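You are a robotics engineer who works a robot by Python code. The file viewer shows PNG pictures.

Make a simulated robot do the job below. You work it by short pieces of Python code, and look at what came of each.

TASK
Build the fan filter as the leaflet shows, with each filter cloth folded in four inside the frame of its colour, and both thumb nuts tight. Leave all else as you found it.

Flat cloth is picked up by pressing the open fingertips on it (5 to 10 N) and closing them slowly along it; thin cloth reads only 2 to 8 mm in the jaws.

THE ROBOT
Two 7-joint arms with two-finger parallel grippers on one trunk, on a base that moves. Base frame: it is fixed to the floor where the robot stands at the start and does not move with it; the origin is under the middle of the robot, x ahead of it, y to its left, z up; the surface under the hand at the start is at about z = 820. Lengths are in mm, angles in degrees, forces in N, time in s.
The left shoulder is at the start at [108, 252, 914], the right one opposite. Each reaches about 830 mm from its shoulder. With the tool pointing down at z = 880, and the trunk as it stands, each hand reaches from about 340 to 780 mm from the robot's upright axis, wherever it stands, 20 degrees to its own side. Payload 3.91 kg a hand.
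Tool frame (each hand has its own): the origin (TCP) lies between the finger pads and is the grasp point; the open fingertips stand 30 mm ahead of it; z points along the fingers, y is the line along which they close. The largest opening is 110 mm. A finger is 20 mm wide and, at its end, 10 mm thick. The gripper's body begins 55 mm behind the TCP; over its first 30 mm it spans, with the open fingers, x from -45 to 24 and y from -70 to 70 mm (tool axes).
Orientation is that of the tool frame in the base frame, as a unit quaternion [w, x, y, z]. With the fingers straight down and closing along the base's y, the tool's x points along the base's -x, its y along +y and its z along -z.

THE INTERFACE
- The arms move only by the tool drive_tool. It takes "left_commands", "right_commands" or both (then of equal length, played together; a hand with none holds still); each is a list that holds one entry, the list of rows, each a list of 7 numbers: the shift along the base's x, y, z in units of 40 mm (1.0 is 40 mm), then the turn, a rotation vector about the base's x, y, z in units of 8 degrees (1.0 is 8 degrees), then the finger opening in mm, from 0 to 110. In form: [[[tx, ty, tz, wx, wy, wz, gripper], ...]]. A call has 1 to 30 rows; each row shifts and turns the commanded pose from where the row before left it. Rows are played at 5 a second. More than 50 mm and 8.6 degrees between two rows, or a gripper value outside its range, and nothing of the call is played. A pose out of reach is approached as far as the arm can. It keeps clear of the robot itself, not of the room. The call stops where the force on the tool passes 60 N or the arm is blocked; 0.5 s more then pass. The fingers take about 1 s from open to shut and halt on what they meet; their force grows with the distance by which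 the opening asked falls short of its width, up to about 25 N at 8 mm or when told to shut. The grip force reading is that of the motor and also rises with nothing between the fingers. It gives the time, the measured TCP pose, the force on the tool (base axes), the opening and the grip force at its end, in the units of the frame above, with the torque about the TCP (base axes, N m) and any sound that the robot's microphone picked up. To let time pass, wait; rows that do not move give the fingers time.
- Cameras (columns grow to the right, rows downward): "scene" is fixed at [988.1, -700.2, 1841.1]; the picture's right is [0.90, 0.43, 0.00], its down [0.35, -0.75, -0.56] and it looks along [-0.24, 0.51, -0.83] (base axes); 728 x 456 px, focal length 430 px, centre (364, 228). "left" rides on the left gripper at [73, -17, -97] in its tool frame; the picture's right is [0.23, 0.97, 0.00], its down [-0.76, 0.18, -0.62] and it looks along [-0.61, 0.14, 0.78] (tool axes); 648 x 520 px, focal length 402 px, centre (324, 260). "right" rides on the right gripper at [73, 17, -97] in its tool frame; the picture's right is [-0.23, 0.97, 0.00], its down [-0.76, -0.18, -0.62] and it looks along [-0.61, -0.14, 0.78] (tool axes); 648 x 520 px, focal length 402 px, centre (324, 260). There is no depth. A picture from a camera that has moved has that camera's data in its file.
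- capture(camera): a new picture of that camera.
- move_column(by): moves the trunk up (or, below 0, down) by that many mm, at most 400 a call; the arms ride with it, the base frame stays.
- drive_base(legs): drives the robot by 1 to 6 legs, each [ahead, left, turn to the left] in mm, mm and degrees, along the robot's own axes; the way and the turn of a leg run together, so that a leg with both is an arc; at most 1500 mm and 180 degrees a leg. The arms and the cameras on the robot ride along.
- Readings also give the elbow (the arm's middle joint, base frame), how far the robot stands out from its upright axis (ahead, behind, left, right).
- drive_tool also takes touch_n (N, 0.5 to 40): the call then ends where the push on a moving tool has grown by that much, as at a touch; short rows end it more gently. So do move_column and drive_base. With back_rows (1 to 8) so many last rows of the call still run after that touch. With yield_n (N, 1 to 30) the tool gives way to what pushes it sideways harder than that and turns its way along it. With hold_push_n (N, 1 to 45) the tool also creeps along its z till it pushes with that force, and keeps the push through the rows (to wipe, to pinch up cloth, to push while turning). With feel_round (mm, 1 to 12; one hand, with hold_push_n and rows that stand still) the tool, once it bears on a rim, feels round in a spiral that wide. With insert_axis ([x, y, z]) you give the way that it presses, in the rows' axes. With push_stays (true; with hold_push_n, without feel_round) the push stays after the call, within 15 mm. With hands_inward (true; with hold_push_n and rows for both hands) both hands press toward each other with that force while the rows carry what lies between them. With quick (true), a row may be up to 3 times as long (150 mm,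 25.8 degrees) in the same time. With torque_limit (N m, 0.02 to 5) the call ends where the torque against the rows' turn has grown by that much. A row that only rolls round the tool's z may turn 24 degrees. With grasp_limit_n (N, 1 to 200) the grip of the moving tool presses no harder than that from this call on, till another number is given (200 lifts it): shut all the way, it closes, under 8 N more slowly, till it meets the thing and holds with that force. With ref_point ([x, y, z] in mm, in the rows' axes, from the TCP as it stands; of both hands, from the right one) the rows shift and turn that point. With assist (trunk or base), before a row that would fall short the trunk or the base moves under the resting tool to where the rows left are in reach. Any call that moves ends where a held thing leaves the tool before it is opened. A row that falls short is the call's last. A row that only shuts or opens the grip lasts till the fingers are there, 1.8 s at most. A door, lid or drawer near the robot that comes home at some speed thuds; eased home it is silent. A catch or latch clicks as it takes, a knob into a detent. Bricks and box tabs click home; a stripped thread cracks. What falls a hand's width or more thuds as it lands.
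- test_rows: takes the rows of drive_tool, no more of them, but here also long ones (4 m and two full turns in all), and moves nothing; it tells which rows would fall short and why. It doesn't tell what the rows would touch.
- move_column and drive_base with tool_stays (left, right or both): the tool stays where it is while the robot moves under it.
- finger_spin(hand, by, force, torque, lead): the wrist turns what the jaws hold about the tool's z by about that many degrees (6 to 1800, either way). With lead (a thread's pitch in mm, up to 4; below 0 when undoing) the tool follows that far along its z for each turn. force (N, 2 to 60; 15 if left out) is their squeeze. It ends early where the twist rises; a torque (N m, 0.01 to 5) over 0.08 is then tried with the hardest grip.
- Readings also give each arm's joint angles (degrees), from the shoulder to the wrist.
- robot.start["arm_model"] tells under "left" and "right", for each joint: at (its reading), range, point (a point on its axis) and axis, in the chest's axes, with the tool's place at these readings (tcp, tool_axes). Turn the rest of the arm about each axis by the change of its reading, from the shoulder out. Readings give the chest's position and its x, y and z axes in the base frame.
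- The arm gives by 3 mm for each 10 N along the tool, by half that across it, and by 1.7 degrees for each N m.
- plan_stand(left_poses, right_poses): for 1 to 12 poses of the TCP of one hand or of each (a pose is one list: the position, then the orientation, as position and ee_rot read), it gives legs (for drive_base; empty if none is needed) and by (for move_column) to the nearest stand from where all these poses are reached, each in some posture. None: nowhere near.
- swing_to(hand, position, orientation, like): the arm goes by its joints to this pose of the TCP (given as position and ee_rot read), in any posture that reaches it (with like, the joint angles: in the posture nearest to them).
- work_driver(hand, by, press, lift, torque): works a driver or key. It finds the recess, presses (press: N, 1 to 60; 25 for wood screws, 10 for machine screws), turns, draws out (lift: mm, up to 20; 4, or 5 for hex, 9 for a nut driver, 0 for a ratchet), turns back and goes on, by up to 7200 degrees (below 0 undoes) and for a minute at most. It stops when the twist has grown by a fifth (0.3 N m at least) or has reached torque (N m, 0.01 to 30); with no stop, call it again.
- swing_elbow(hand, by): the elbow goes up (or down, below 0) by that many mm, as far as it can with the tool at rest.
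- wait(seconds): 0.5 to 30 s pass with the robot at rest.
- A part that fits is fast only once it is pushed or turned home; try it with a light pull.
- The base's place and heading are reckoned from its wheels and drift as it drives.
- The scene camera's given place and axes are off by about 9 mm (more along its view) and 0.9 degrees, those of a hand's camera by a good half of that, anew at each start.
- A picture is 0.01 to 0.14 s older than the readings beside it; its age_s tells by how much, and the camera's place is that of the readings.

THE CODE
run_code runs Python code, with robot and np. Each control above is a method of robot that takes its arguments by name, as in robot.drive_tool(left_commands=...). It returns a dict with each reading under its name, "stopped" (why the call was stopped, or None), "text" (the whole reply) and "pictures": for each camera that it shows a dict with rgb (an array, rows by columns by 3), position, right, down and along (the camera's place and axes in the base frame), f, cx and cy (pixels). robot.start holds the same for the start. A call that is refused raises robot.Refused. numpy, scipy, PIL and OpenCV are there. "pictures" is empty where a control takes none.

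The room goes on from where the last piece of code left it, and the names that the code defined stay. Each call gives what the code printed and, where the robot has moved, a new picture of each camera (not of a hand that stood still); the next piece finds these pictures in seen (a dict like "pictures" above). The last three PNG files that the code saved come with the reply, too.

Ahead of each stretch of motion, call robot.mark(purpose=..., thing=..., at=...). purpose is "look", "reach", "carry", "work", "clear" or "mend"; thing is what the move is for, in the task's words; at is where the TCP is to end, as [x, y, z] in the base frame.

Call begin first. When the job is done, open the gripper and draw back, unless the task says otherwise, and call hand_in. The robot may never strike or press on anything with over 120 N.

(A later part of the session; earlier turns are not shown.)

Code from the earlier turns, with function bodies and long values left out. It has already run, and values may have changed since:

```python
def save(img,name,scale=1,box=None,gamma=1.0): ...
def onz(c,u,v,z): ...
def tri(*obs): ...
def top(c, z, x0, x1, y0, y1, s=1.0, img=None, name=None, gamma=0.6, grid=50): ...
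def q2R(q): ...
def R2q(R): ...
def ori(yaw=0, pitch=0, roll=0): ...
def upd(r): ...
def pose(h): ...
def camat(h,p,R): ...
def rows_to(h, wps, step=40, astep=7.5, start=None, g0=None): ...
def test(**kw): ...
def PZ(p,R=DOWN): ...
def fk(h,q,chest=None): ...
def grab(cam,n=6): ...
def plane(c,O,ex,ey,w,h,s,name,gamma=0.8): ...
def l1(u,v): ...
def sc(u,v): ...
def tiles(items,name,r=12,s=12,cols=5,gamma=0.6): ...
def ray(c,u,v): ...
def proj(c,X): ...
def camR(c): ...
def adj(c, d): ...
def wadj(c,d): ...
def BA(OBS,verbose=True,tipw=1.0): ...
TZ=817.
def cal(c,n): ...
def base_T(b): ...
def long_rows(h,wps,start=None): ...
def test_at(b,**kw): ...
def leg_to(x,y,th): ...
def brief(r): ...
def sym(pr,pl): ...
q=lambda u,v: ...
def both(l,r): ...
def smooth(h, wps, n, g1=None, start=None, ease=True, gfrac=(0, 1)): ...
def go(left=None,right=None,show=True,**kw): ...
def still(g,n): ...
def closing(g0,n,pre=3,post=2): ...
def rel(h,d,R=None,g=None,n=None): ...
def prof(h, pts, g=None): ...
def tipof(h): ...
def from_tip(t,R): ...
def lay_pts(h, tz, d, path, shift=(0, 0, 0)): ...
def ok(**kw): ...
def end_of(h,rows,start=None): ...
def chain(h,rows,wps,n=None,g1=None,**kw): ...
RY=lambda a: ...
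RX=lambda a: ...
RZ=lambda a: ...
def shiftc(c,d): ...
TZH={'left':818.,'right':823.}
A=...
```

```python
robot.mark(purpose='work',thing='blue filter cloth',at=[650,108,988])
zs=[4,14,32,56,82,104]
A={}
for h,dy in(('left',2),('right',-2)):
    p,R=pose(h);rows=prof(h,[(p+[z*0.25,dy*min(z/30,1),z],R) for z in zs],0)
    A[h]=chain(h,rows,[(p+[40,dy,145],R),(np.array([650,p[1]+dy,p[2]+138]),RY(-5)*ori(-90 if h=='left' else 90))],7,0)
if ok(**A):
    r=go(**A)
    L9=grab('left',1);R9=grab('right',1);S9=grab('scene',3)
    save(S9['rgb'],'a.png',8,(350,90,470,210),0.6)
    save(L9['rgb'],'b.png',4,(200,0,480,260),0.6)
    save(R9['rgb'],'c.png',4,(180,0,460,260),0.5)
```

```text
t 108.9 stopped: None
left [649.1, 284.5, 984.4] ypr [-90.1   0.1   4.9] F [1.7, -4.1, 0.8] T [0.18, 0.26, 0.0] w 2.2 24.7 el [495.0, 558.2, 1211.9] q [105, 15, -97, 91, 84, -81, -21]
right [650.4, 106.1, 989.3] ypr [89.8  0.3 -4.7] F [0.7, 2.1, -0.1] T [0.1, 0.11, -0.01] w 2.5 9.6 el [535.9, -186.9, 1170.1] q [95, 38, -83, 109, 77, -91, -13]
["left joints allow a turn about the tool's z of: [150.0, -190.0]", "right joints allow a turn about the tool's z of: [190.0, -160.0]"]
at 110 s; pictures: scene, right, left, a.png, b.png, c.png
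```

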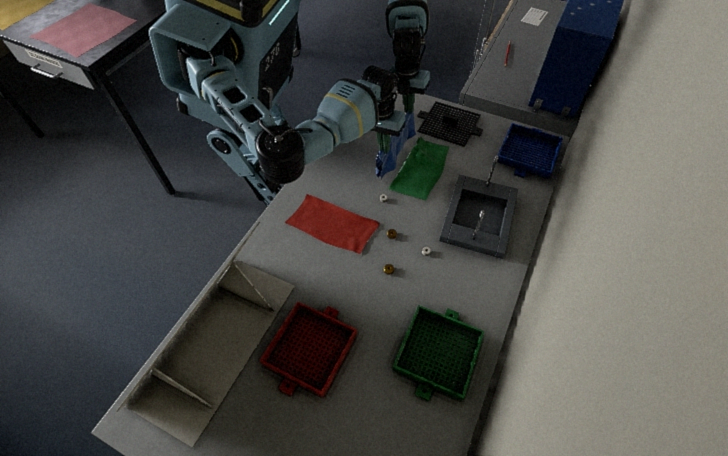

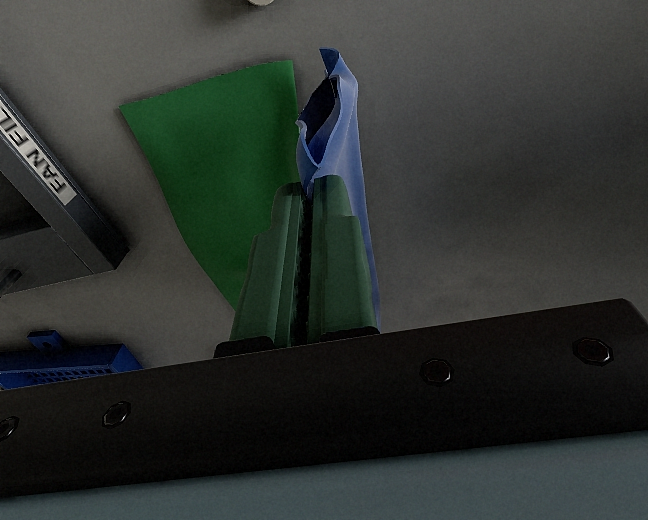

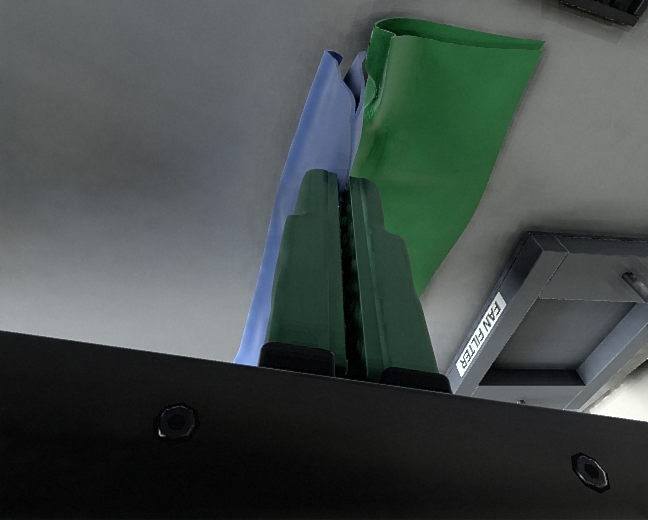

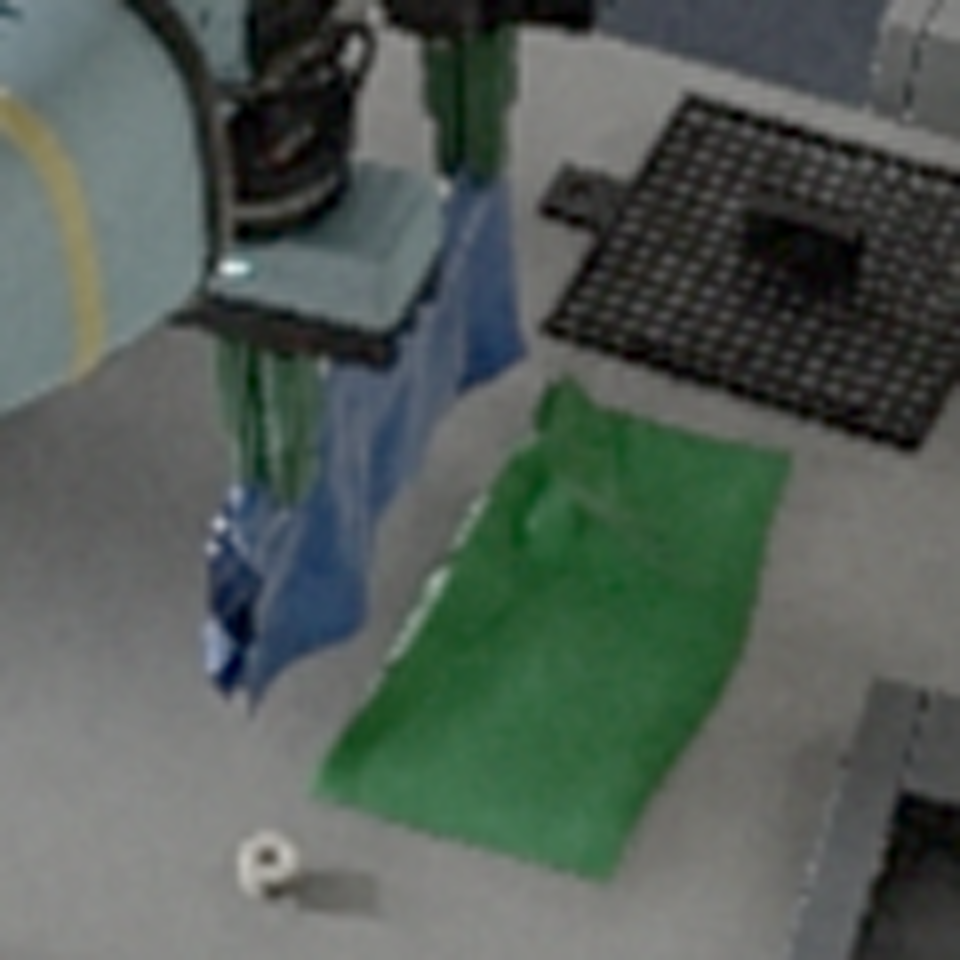

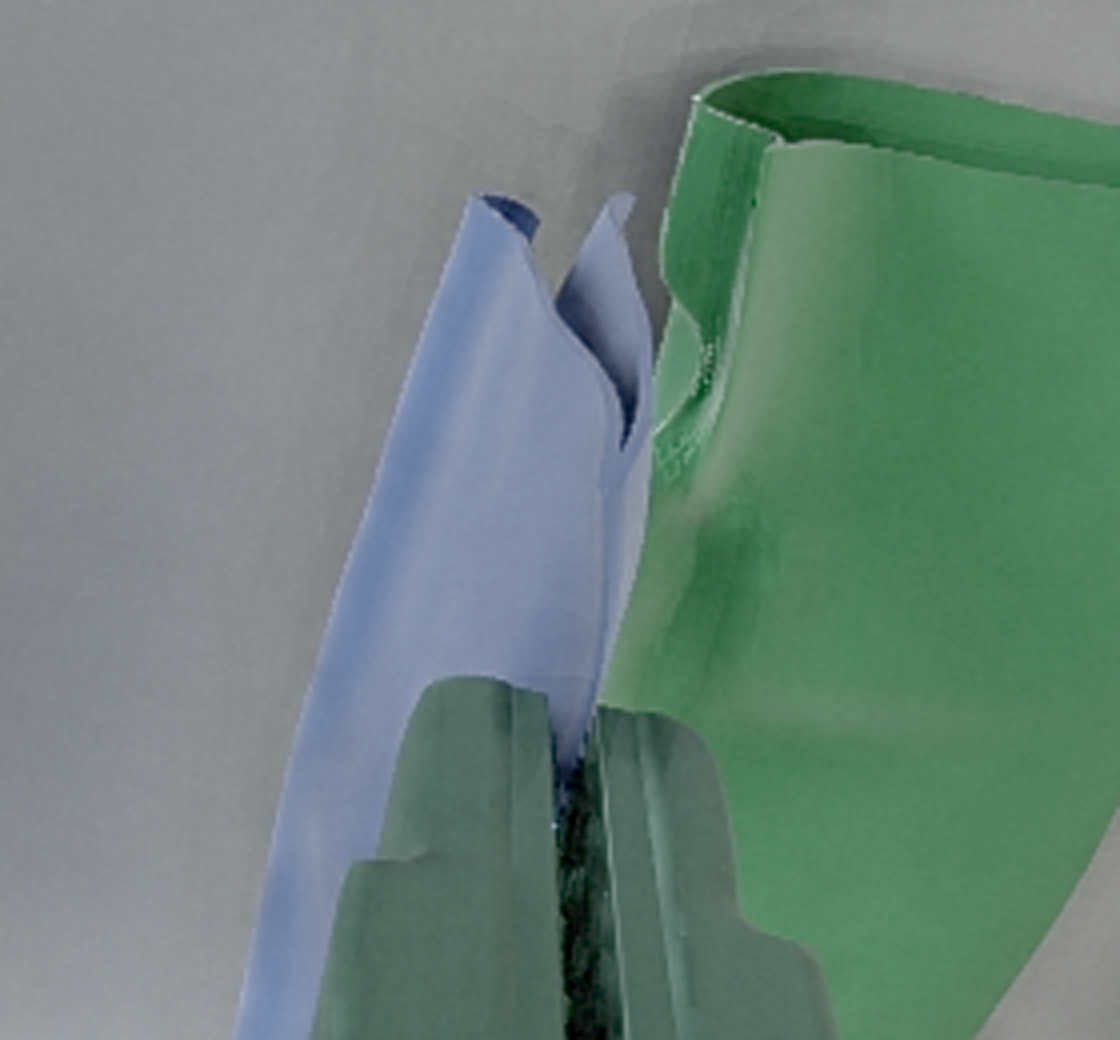

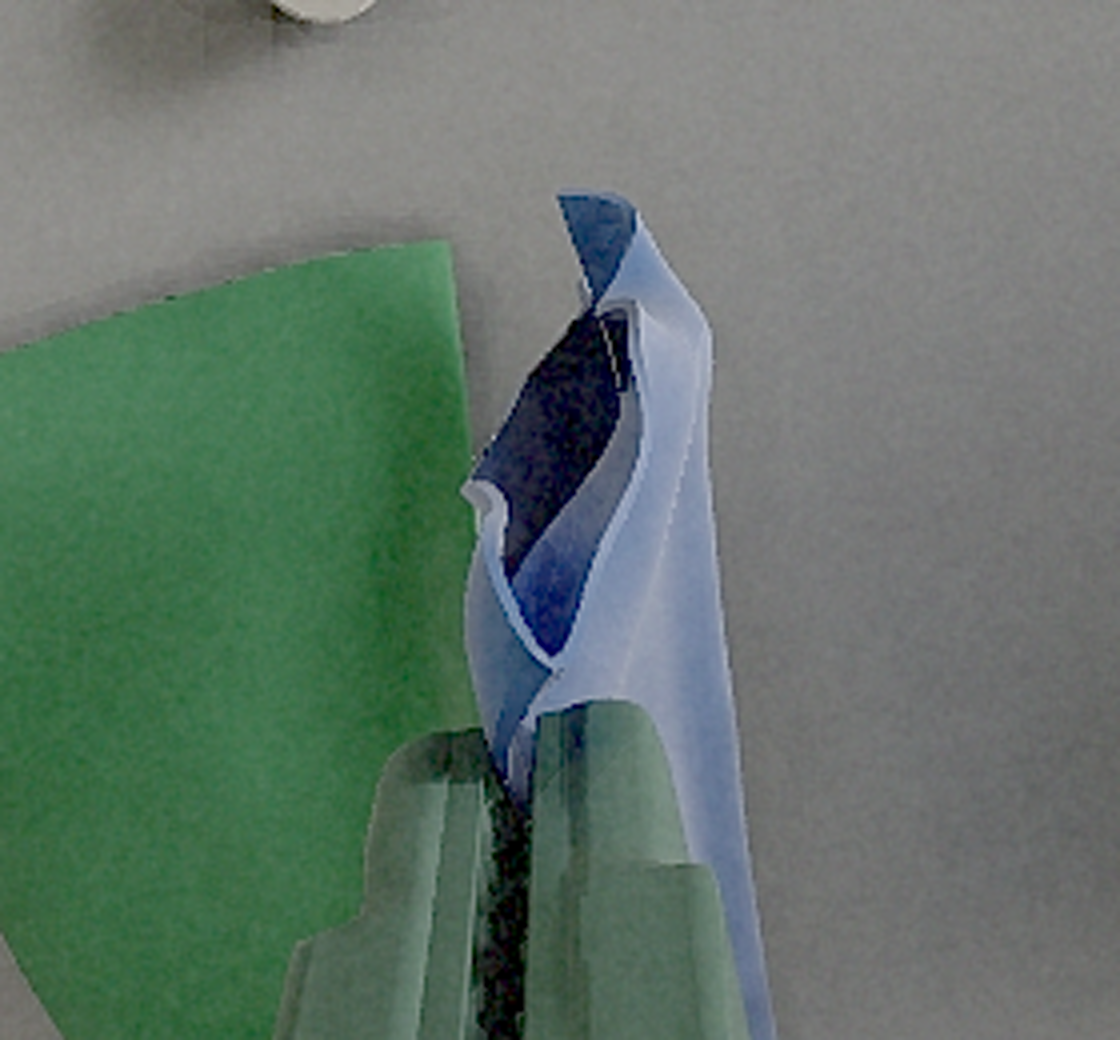

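```python
robot.mark(purpose='mend',thing='blue filter cloth',at=[650,106,989])
sh=[[-0.5,0,2.25,0,0,0,0],[0.5,0,-2.25,0,0,0,0]]*3
r=go([list(map(float,x)) for x in sh],[list(map(float,x)) for x in sh],quick=True)
def look_hang():
    global L9,R9,S9
    L9=grab('left',1);R9=grab('right',1);S9=grab('scene',3)
    save(S9['rgb'],'a.png',8,(350,90,470,210),0.6)
    save(L9['rgb'],'b.png',4,(200,0,480,260),0.6)
    save(R9['rgb'],'c.png',4,(180,0,460,260),0.5)
look_hang()
```

```text
t 111.5 stopped: None
left [647.3, 284.9, 987.0] ypr [-90.1   0.2   5.2] F [1.8, -4.0, 1.3] T [0.19, 0.28, 0.03] w 2.2 24.8 el [494.0, 558.0, 1214.0] q [105, 15, -97, 91, 84, -81, -21]
right [647.9, 106.1, 992.0] ypr [89.8  0.4 -4.9] F [0.2, 1.5, -0.3] T [0.16, 0.04, -0.01] w 2.5 9.0 el [536.1, -188.1, 1172.9] q [95, 39, -84, 109, 77, -91, -13]
["left joints allow a turn about the tool's z of: [150.0, -190.0]", "right joints allow a turn about the tool's z of: [190.0, -160.0]"]
at 114 s; pictures: scene, a.png, b.png, c.png
```

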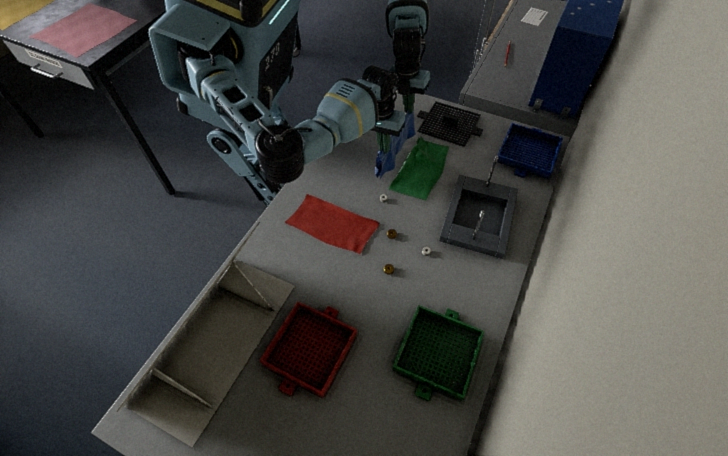

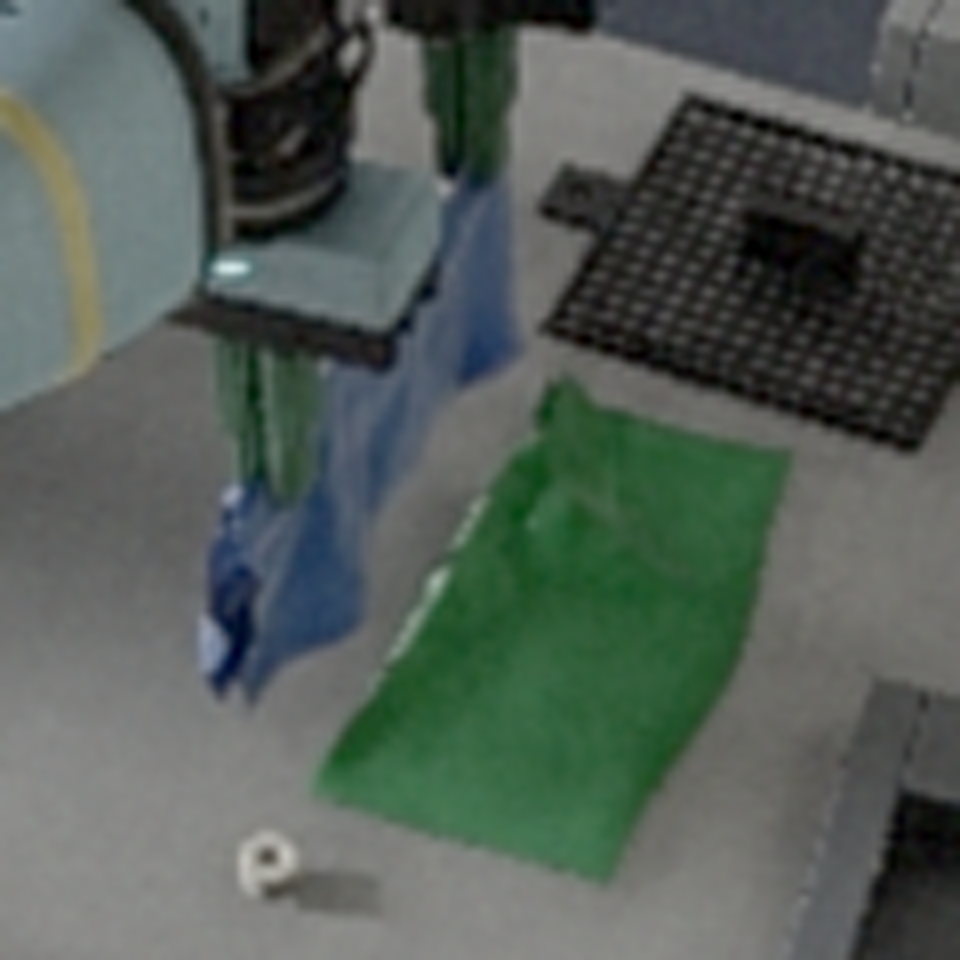

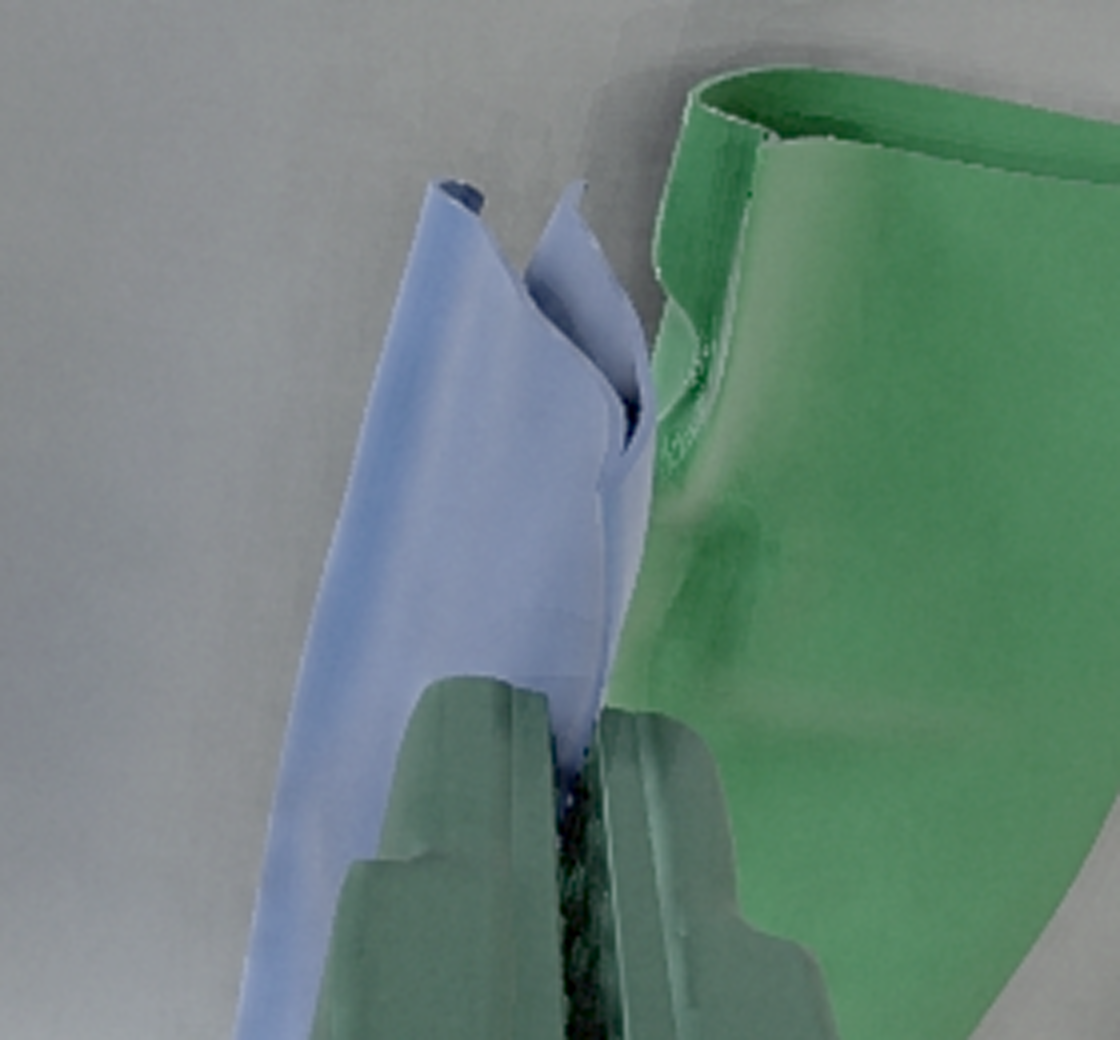

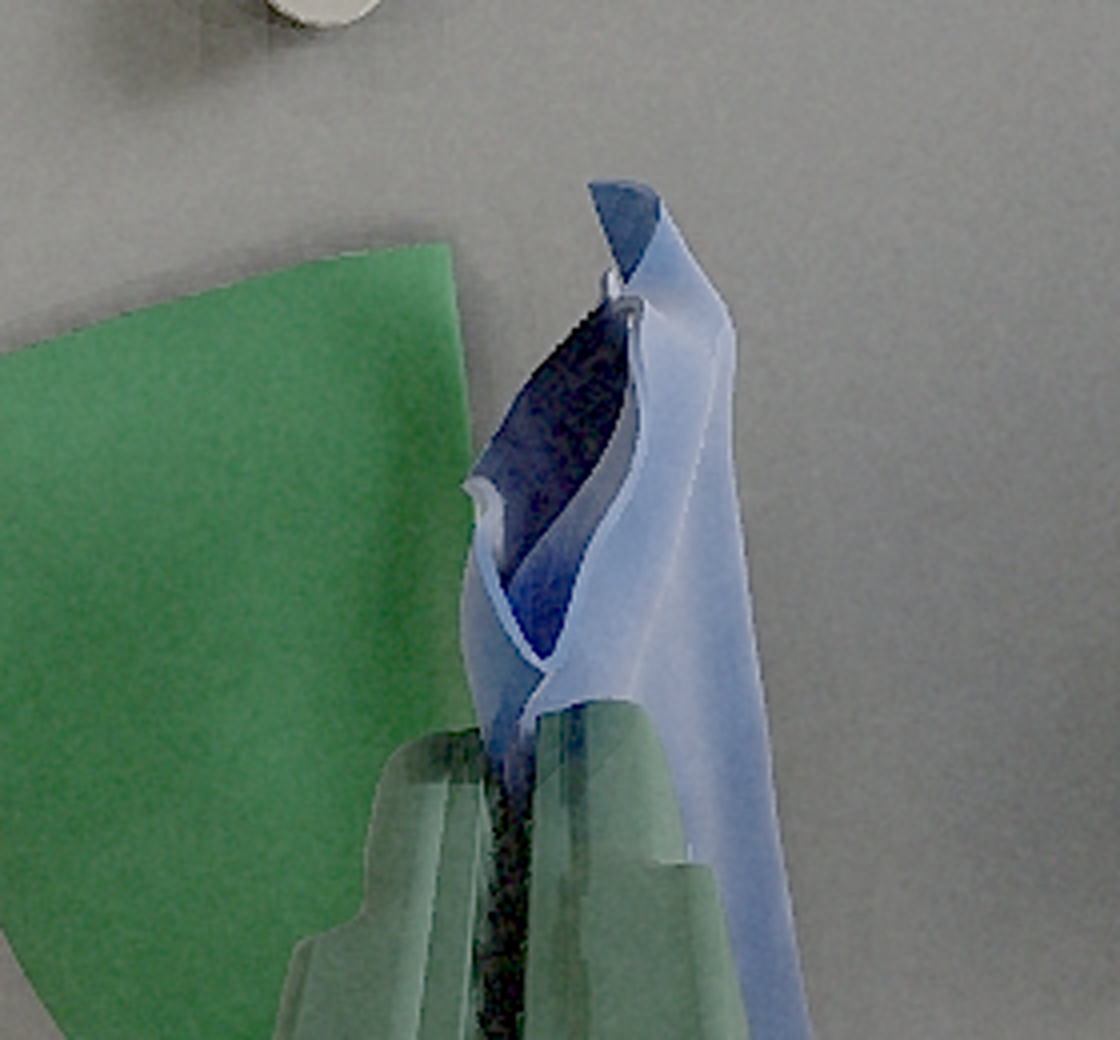

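```python
robot.mark(purpose='mend',thing='blue filter cloth',at=[648,106,1000])
sh=[[-1.2,0,0.3,0,0,0,0]]+[[2.4,0,0,0,0,0,0],[-2.4,0,0,0,0,0,0]]*3+[[1.2,0,0,0,0,0,0]]
sh=[list(map(float,x)) for x in sh]
r=go(sh,sh,quick=True)
L10=r['pictures']['left'];R10=r['pictures']['right']
import time;time.sleep(2)
look_hang()
save(np.hstack([L10['rgb'],R10['rgb']]),'a.png',1.2,None,0.6)
```

```text
t 117.0 stopped: None
left [649.0, 285.0, 995.3] ypr [-90.1   0.1   4.9] F [2.1, -3.1, 1.1] T [0.1, 0.33, 0.02] w 2.2 24.7 el [495.1, 560.0, 1219.1] q [106, 15, -96, 92, 85, -82, -20]
right [650.3, 106.1, 1000.0] ypr [89.8  0.2 -4.7] F [0.6, 1.4, -0.2] T [0.13, 0.08, 0.0] w 2.5 9.3 el [537.2, -187.1, 1176.9] q [96, 38, -83, 109, 78, -92, -13]
["left joints allow a turn about the tool's z of: [150.0, -190.0]", "right joints allow a turn about the tool's z of: [190.0, -160.0]"]
Traceback (most recent call last):
  File "code42", line 6, in <module>
    L10=r['pictures']['left'];R10=r['pictures']['right']
        ~~~~~~~~~~~~~^^^^^^^^
KeyError: 'left'
at 117 s; pictures: scene, right, left
```

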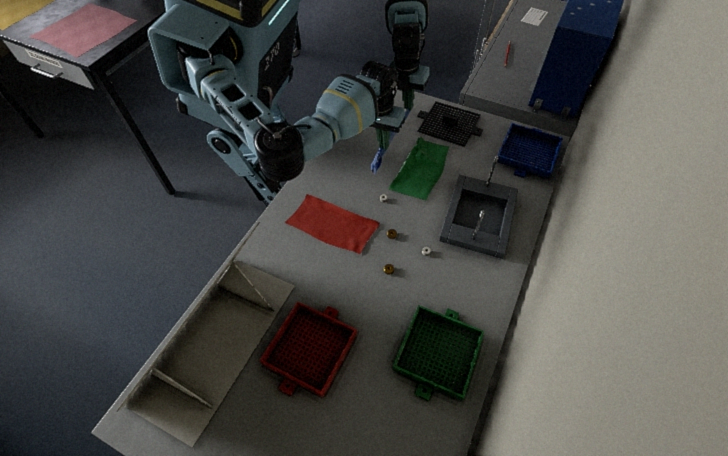

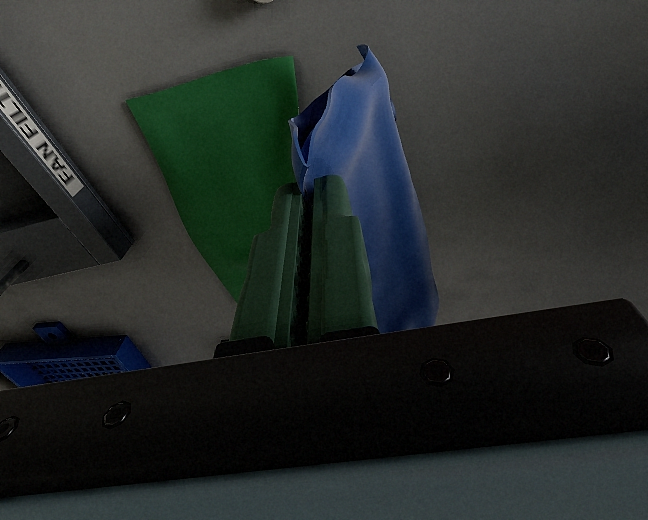

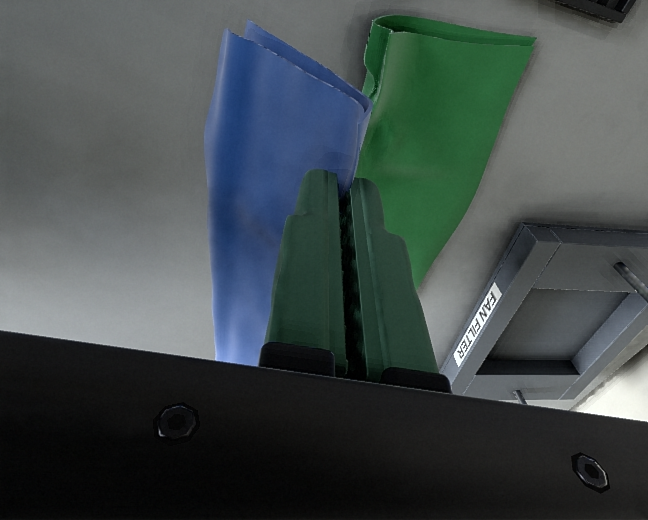

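```python
import time
L10=seen['left'];R10=seen['right']
time.sleep(2)
look_hang()
save(np.hstack([L10['rgb'][:370,170:420],R10['rgb'][:370,240:490]]),'a.png',3,None,0.6)
```

```text
at 121 s; pictures: b.png, c.png, a.png
```

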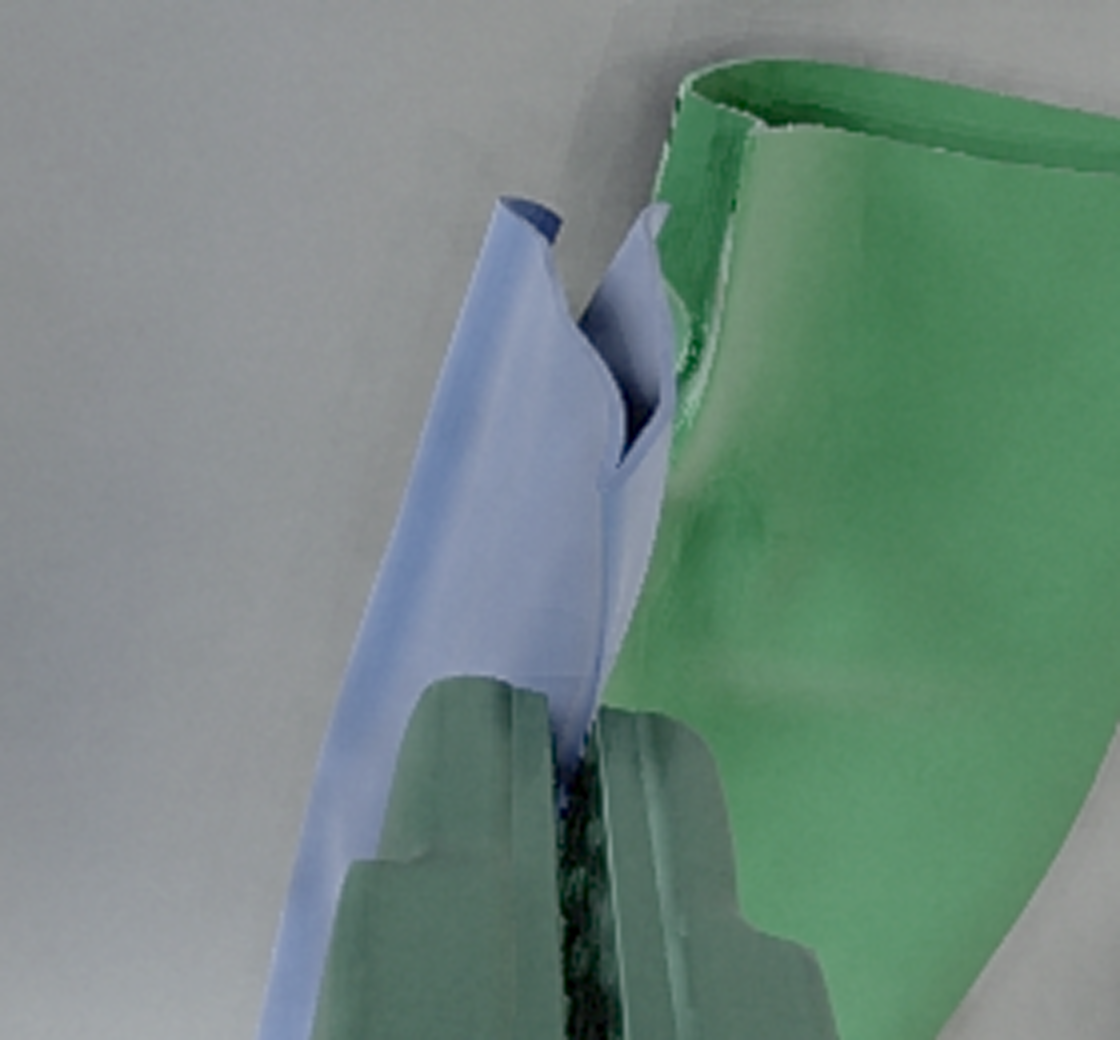

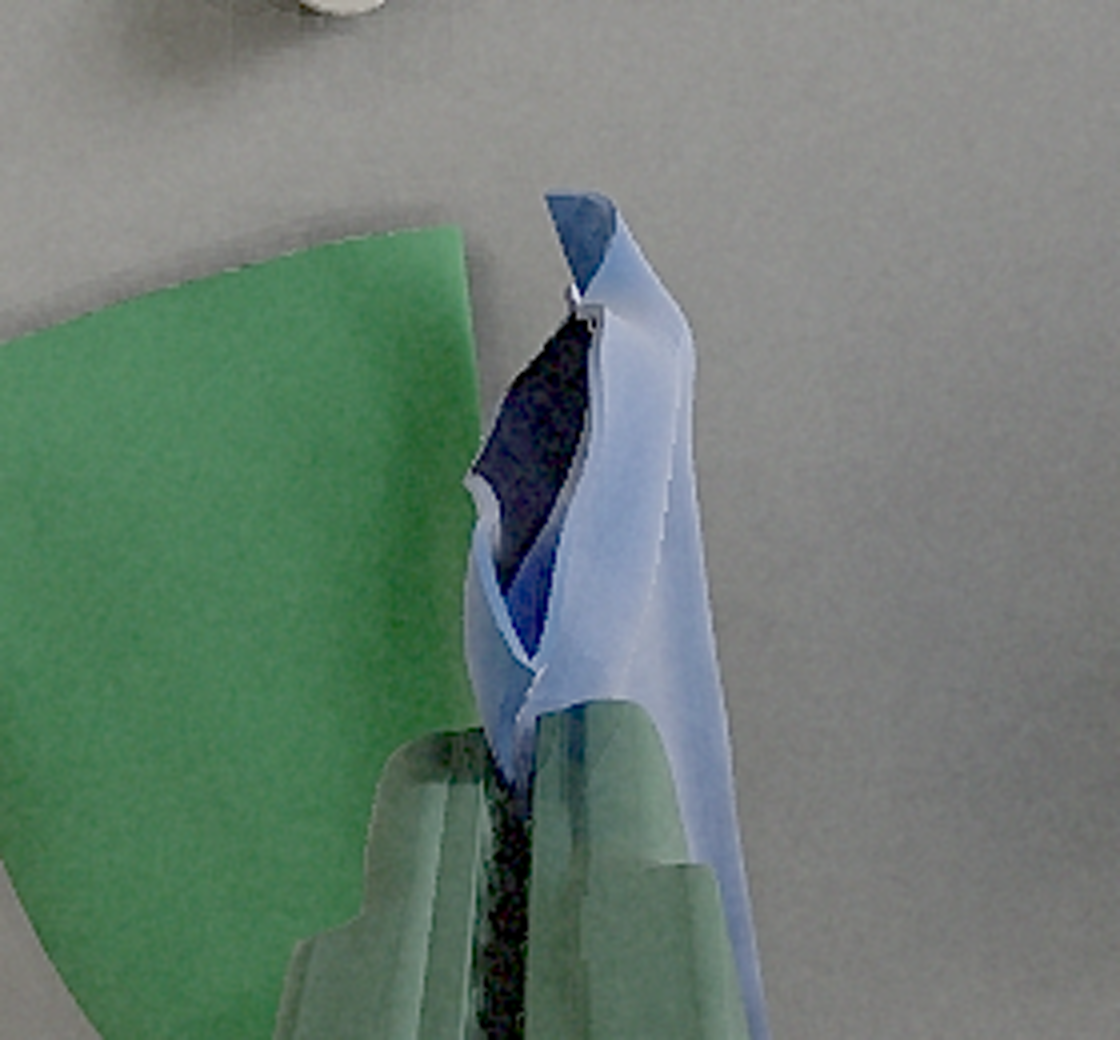

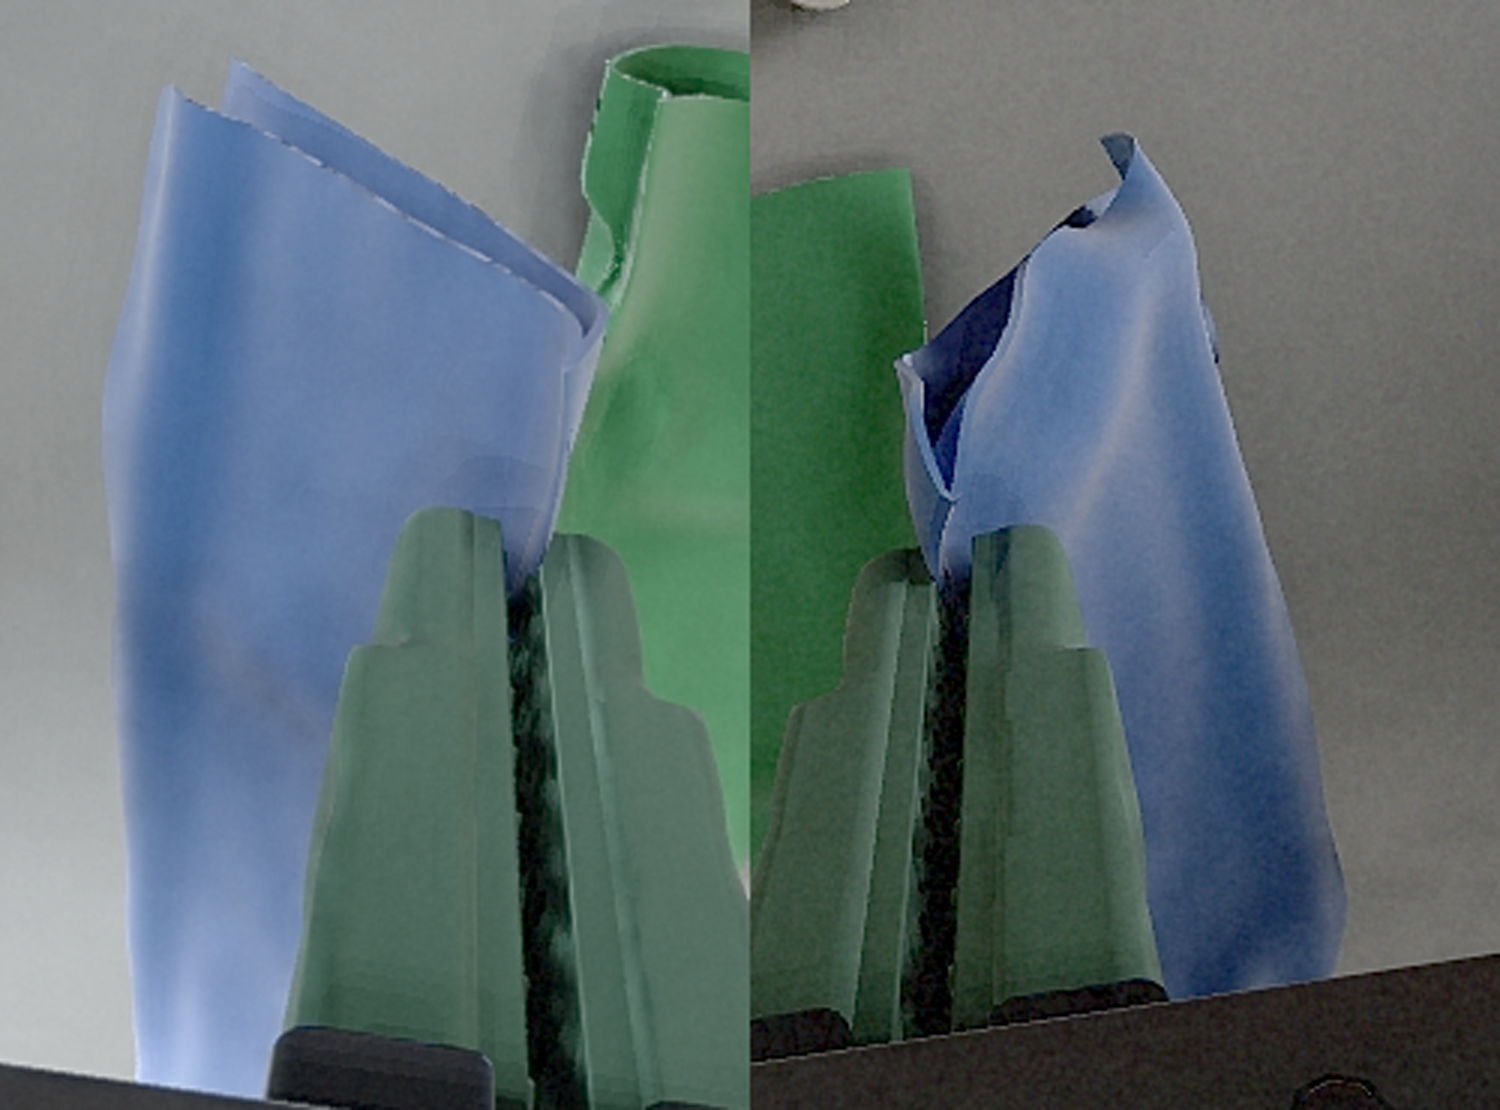

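```python
TZH={'left':817.,'right':823.}
path=[(-3,135,0,0,0),(-3,118,0,0,0),(3,104,1,0,0),(15,91,3,0,0),(30,77,6,0,0),(46,62,9,0,0),(63,48,12,0,0),(80,35,15,0,0),(95,24,18,0,0),(107,16,20,0,0),(113,13,21,0,0)]
A={h:prof(h,lay_pts(h,TZH[h],(-1,0),path)) for h in('left','right')}
robot.mark(purpose='work',thing='blue filter cloth',at=[527,106,862])
if ok(**A):
    r=go(**A)
    L9=grab('left',3);R9=grab('right',3);S3=grab('scene',4);save(S3['rgb'],'a.png',5,(280,80,480,250),0.6)
    save(L9['rgb'],'b.png',3,(280,0,648,370),0.6)
    save(R9['rgb'],'c.png',3,(20,0,388,370),0.5)
```

```text
t 123.6 stopped: None
left [525.7, 284.0, 857.7] ypr [-89.8  -0.1  26. ] F [1.0, -2.9, 0.7] T [0.13, 0.19, 0.07] w 2.2 24.8 el [476.2, 573.0, 1130.0] q [92, 18, -114, 120, 37, -80, 18]
right [526.4, 106.1, 863.4] ypr [ 89.8   0.4 -25.5] F [0.8, 1.4, 0.4] T [0.07, 0.12, 0.02] w 2.5 9.4 el [501.9, -194.1, 1082.0] q [77, 39, -102, 133, 28, -91, 16]
["left joints allow a turn about the tool's z of: [230.0, -230.0]", "right joints allow a turn about the tool's z of: [230.0, -230.0]"]
at 124 s; pictures: scene, right, left, a.png, b.png, c.png
```

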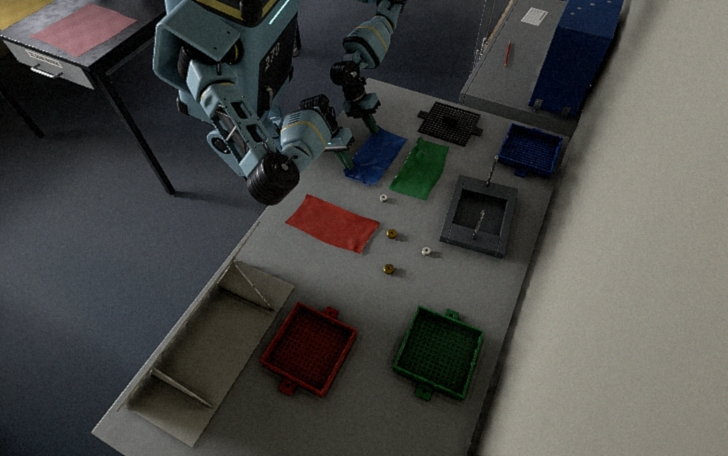

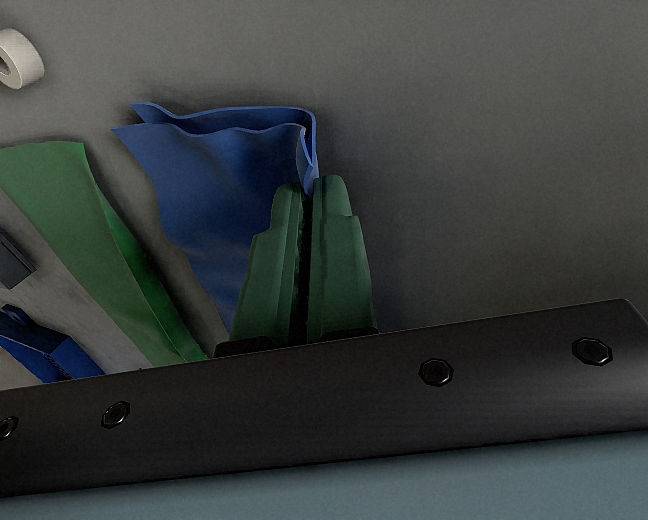

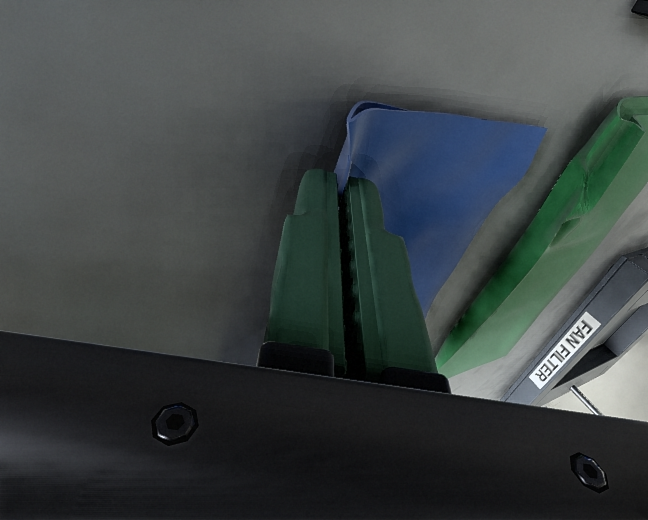

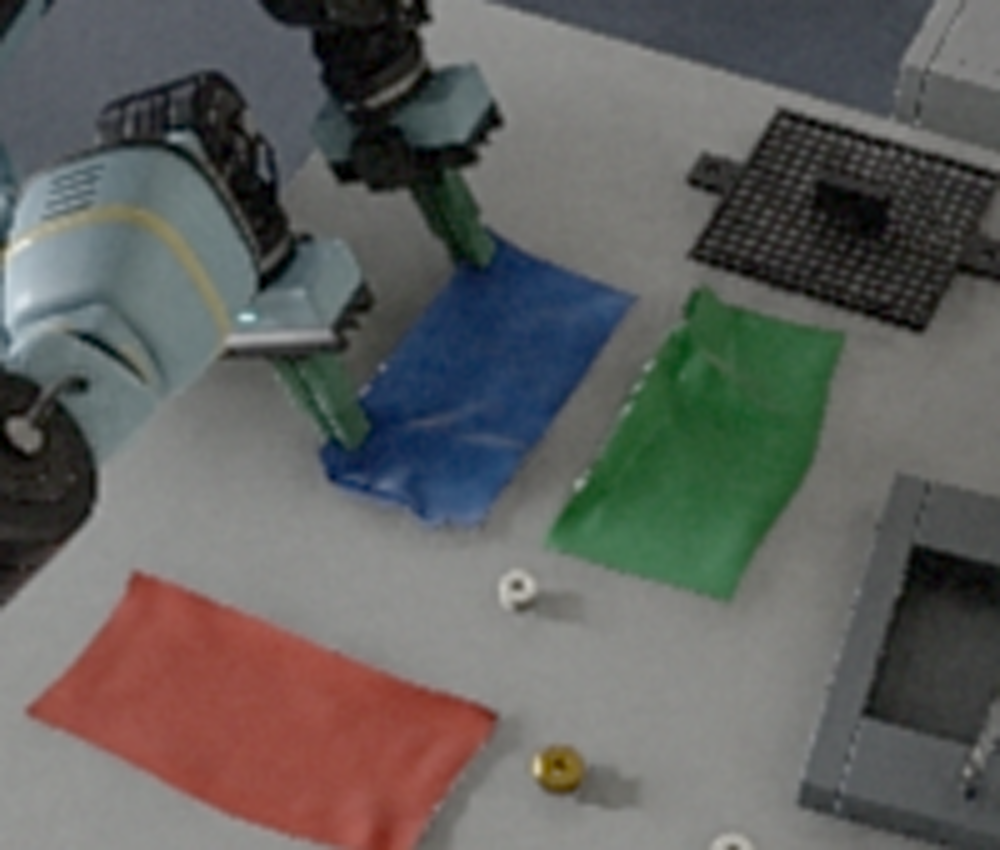

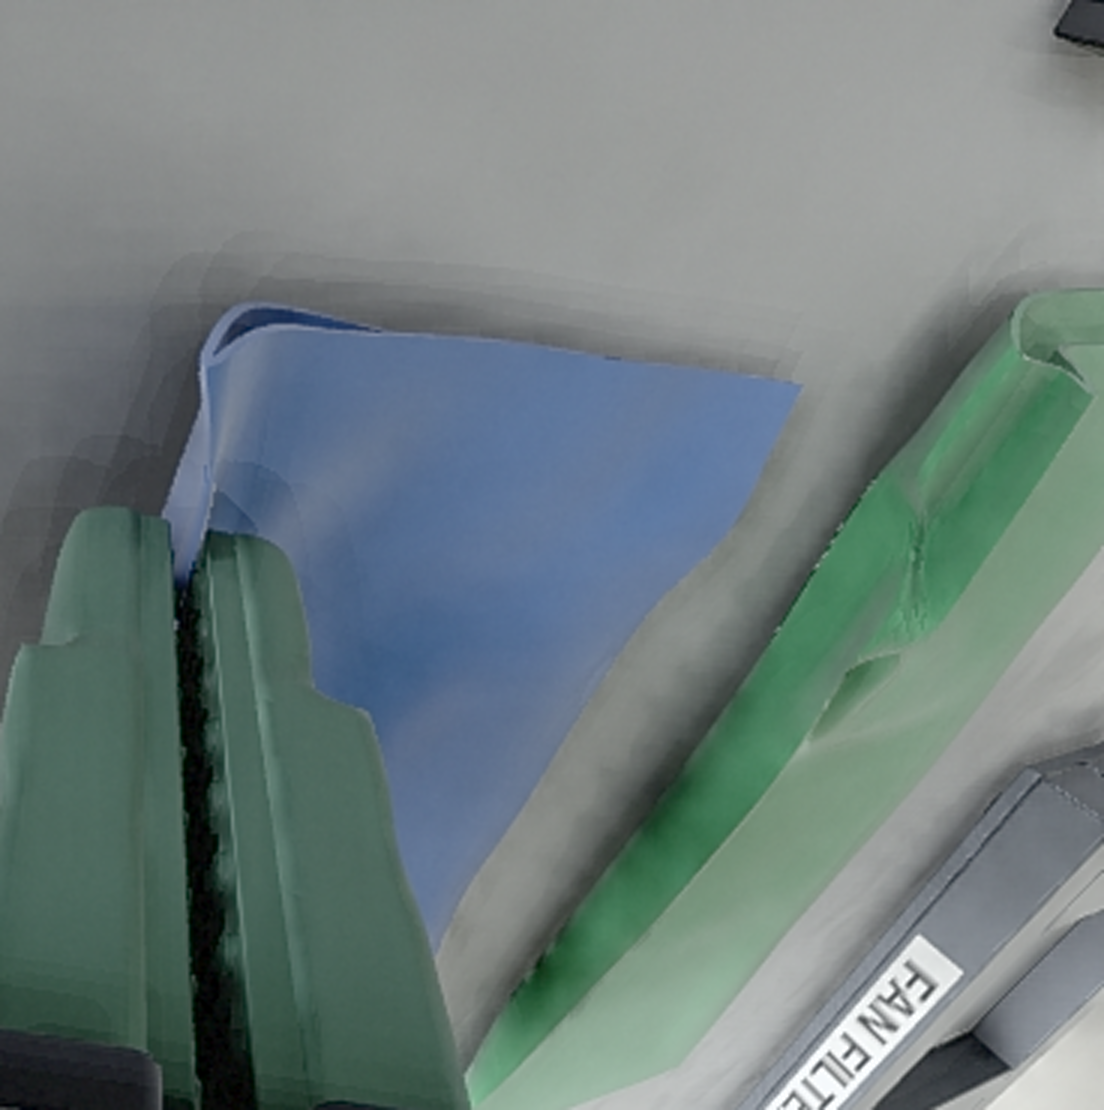

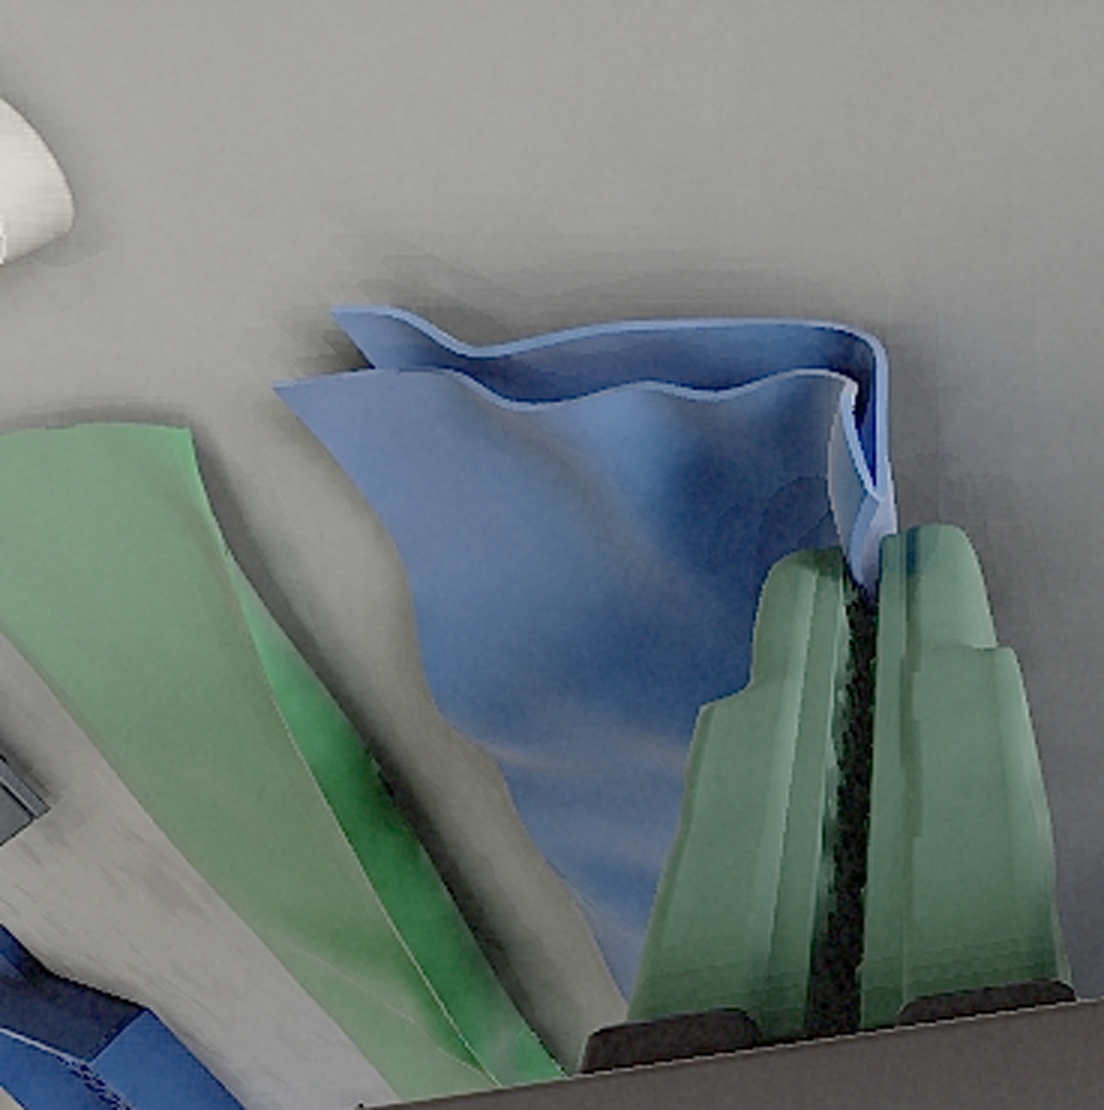

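```python
A={}
for h in('left','right'):
    A[h]=prof(h,lay_pts(h,TZH[h],(-1,0),[(0,13,-1,0,9),(2,12,-7,0,14),(7,10,-14,0,16),(15,8,-21,0,16),(25,7,-26,0,16),(35,9,-26,0,16),(41,24,-26,0,20),(42,50,-26,0,24)]))
Rlook=RX(-22)*ori(-90)
A['left']=chain('left',A['left'],[((520,330,920),ori(-90)),((600,425,900),Rlook)],7,70)
A['right']=chain('right',A['right'],[((510,90,940),ori(90)),((580,20,940),RX(10)*ori(90))],7,70)
if ok(**A):
    robot.mark(purpose='clear',thing='blue filter cloth',at=[600,425,900])
    r=go(**A)
    L9=grab('left',4);R9=grab('right',4);S3=grab('scene',4);save(S3['rgb'],'a.png',5,(280,80,480,250),0.6)
    save(L9['rgb'],'b.png',2.5,(0,0,648,400),0.6)
    save(R9['rgb'],'c.png',2.5,(0,0,648,400),0.5)
```

```text
t 127.7 stopped: None
left [599.1, 425.5, 899.5] ypr [-90.1  21.9   0.1] F [3.2, -2.3, 0.1] T [0.31, 0.4, -0.15] w 70.2 0.0 el [391.0, 708.0, 1161.1] q [93, 46, -98, 102, 93, -59, -45]
right [580.6, 19.6, 939.8] ypr [90.4  9.7 -0.4] F [0.8, -0.7, -0.6] T [0.12, 0.12, 0.01] w 69.7 0.0 el [450.9, -291.0, 1157.1] q [85, 61, -84, 124, 78, -76, -20]
["left joints allow a turn about the tool's z of: [120.0, -220.0]", "right joints allow a turn about the tool's z of: [190.0, -150.0]"]
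at 128 s; pictures: scene, right, left, a.png, b.png, c.png
```

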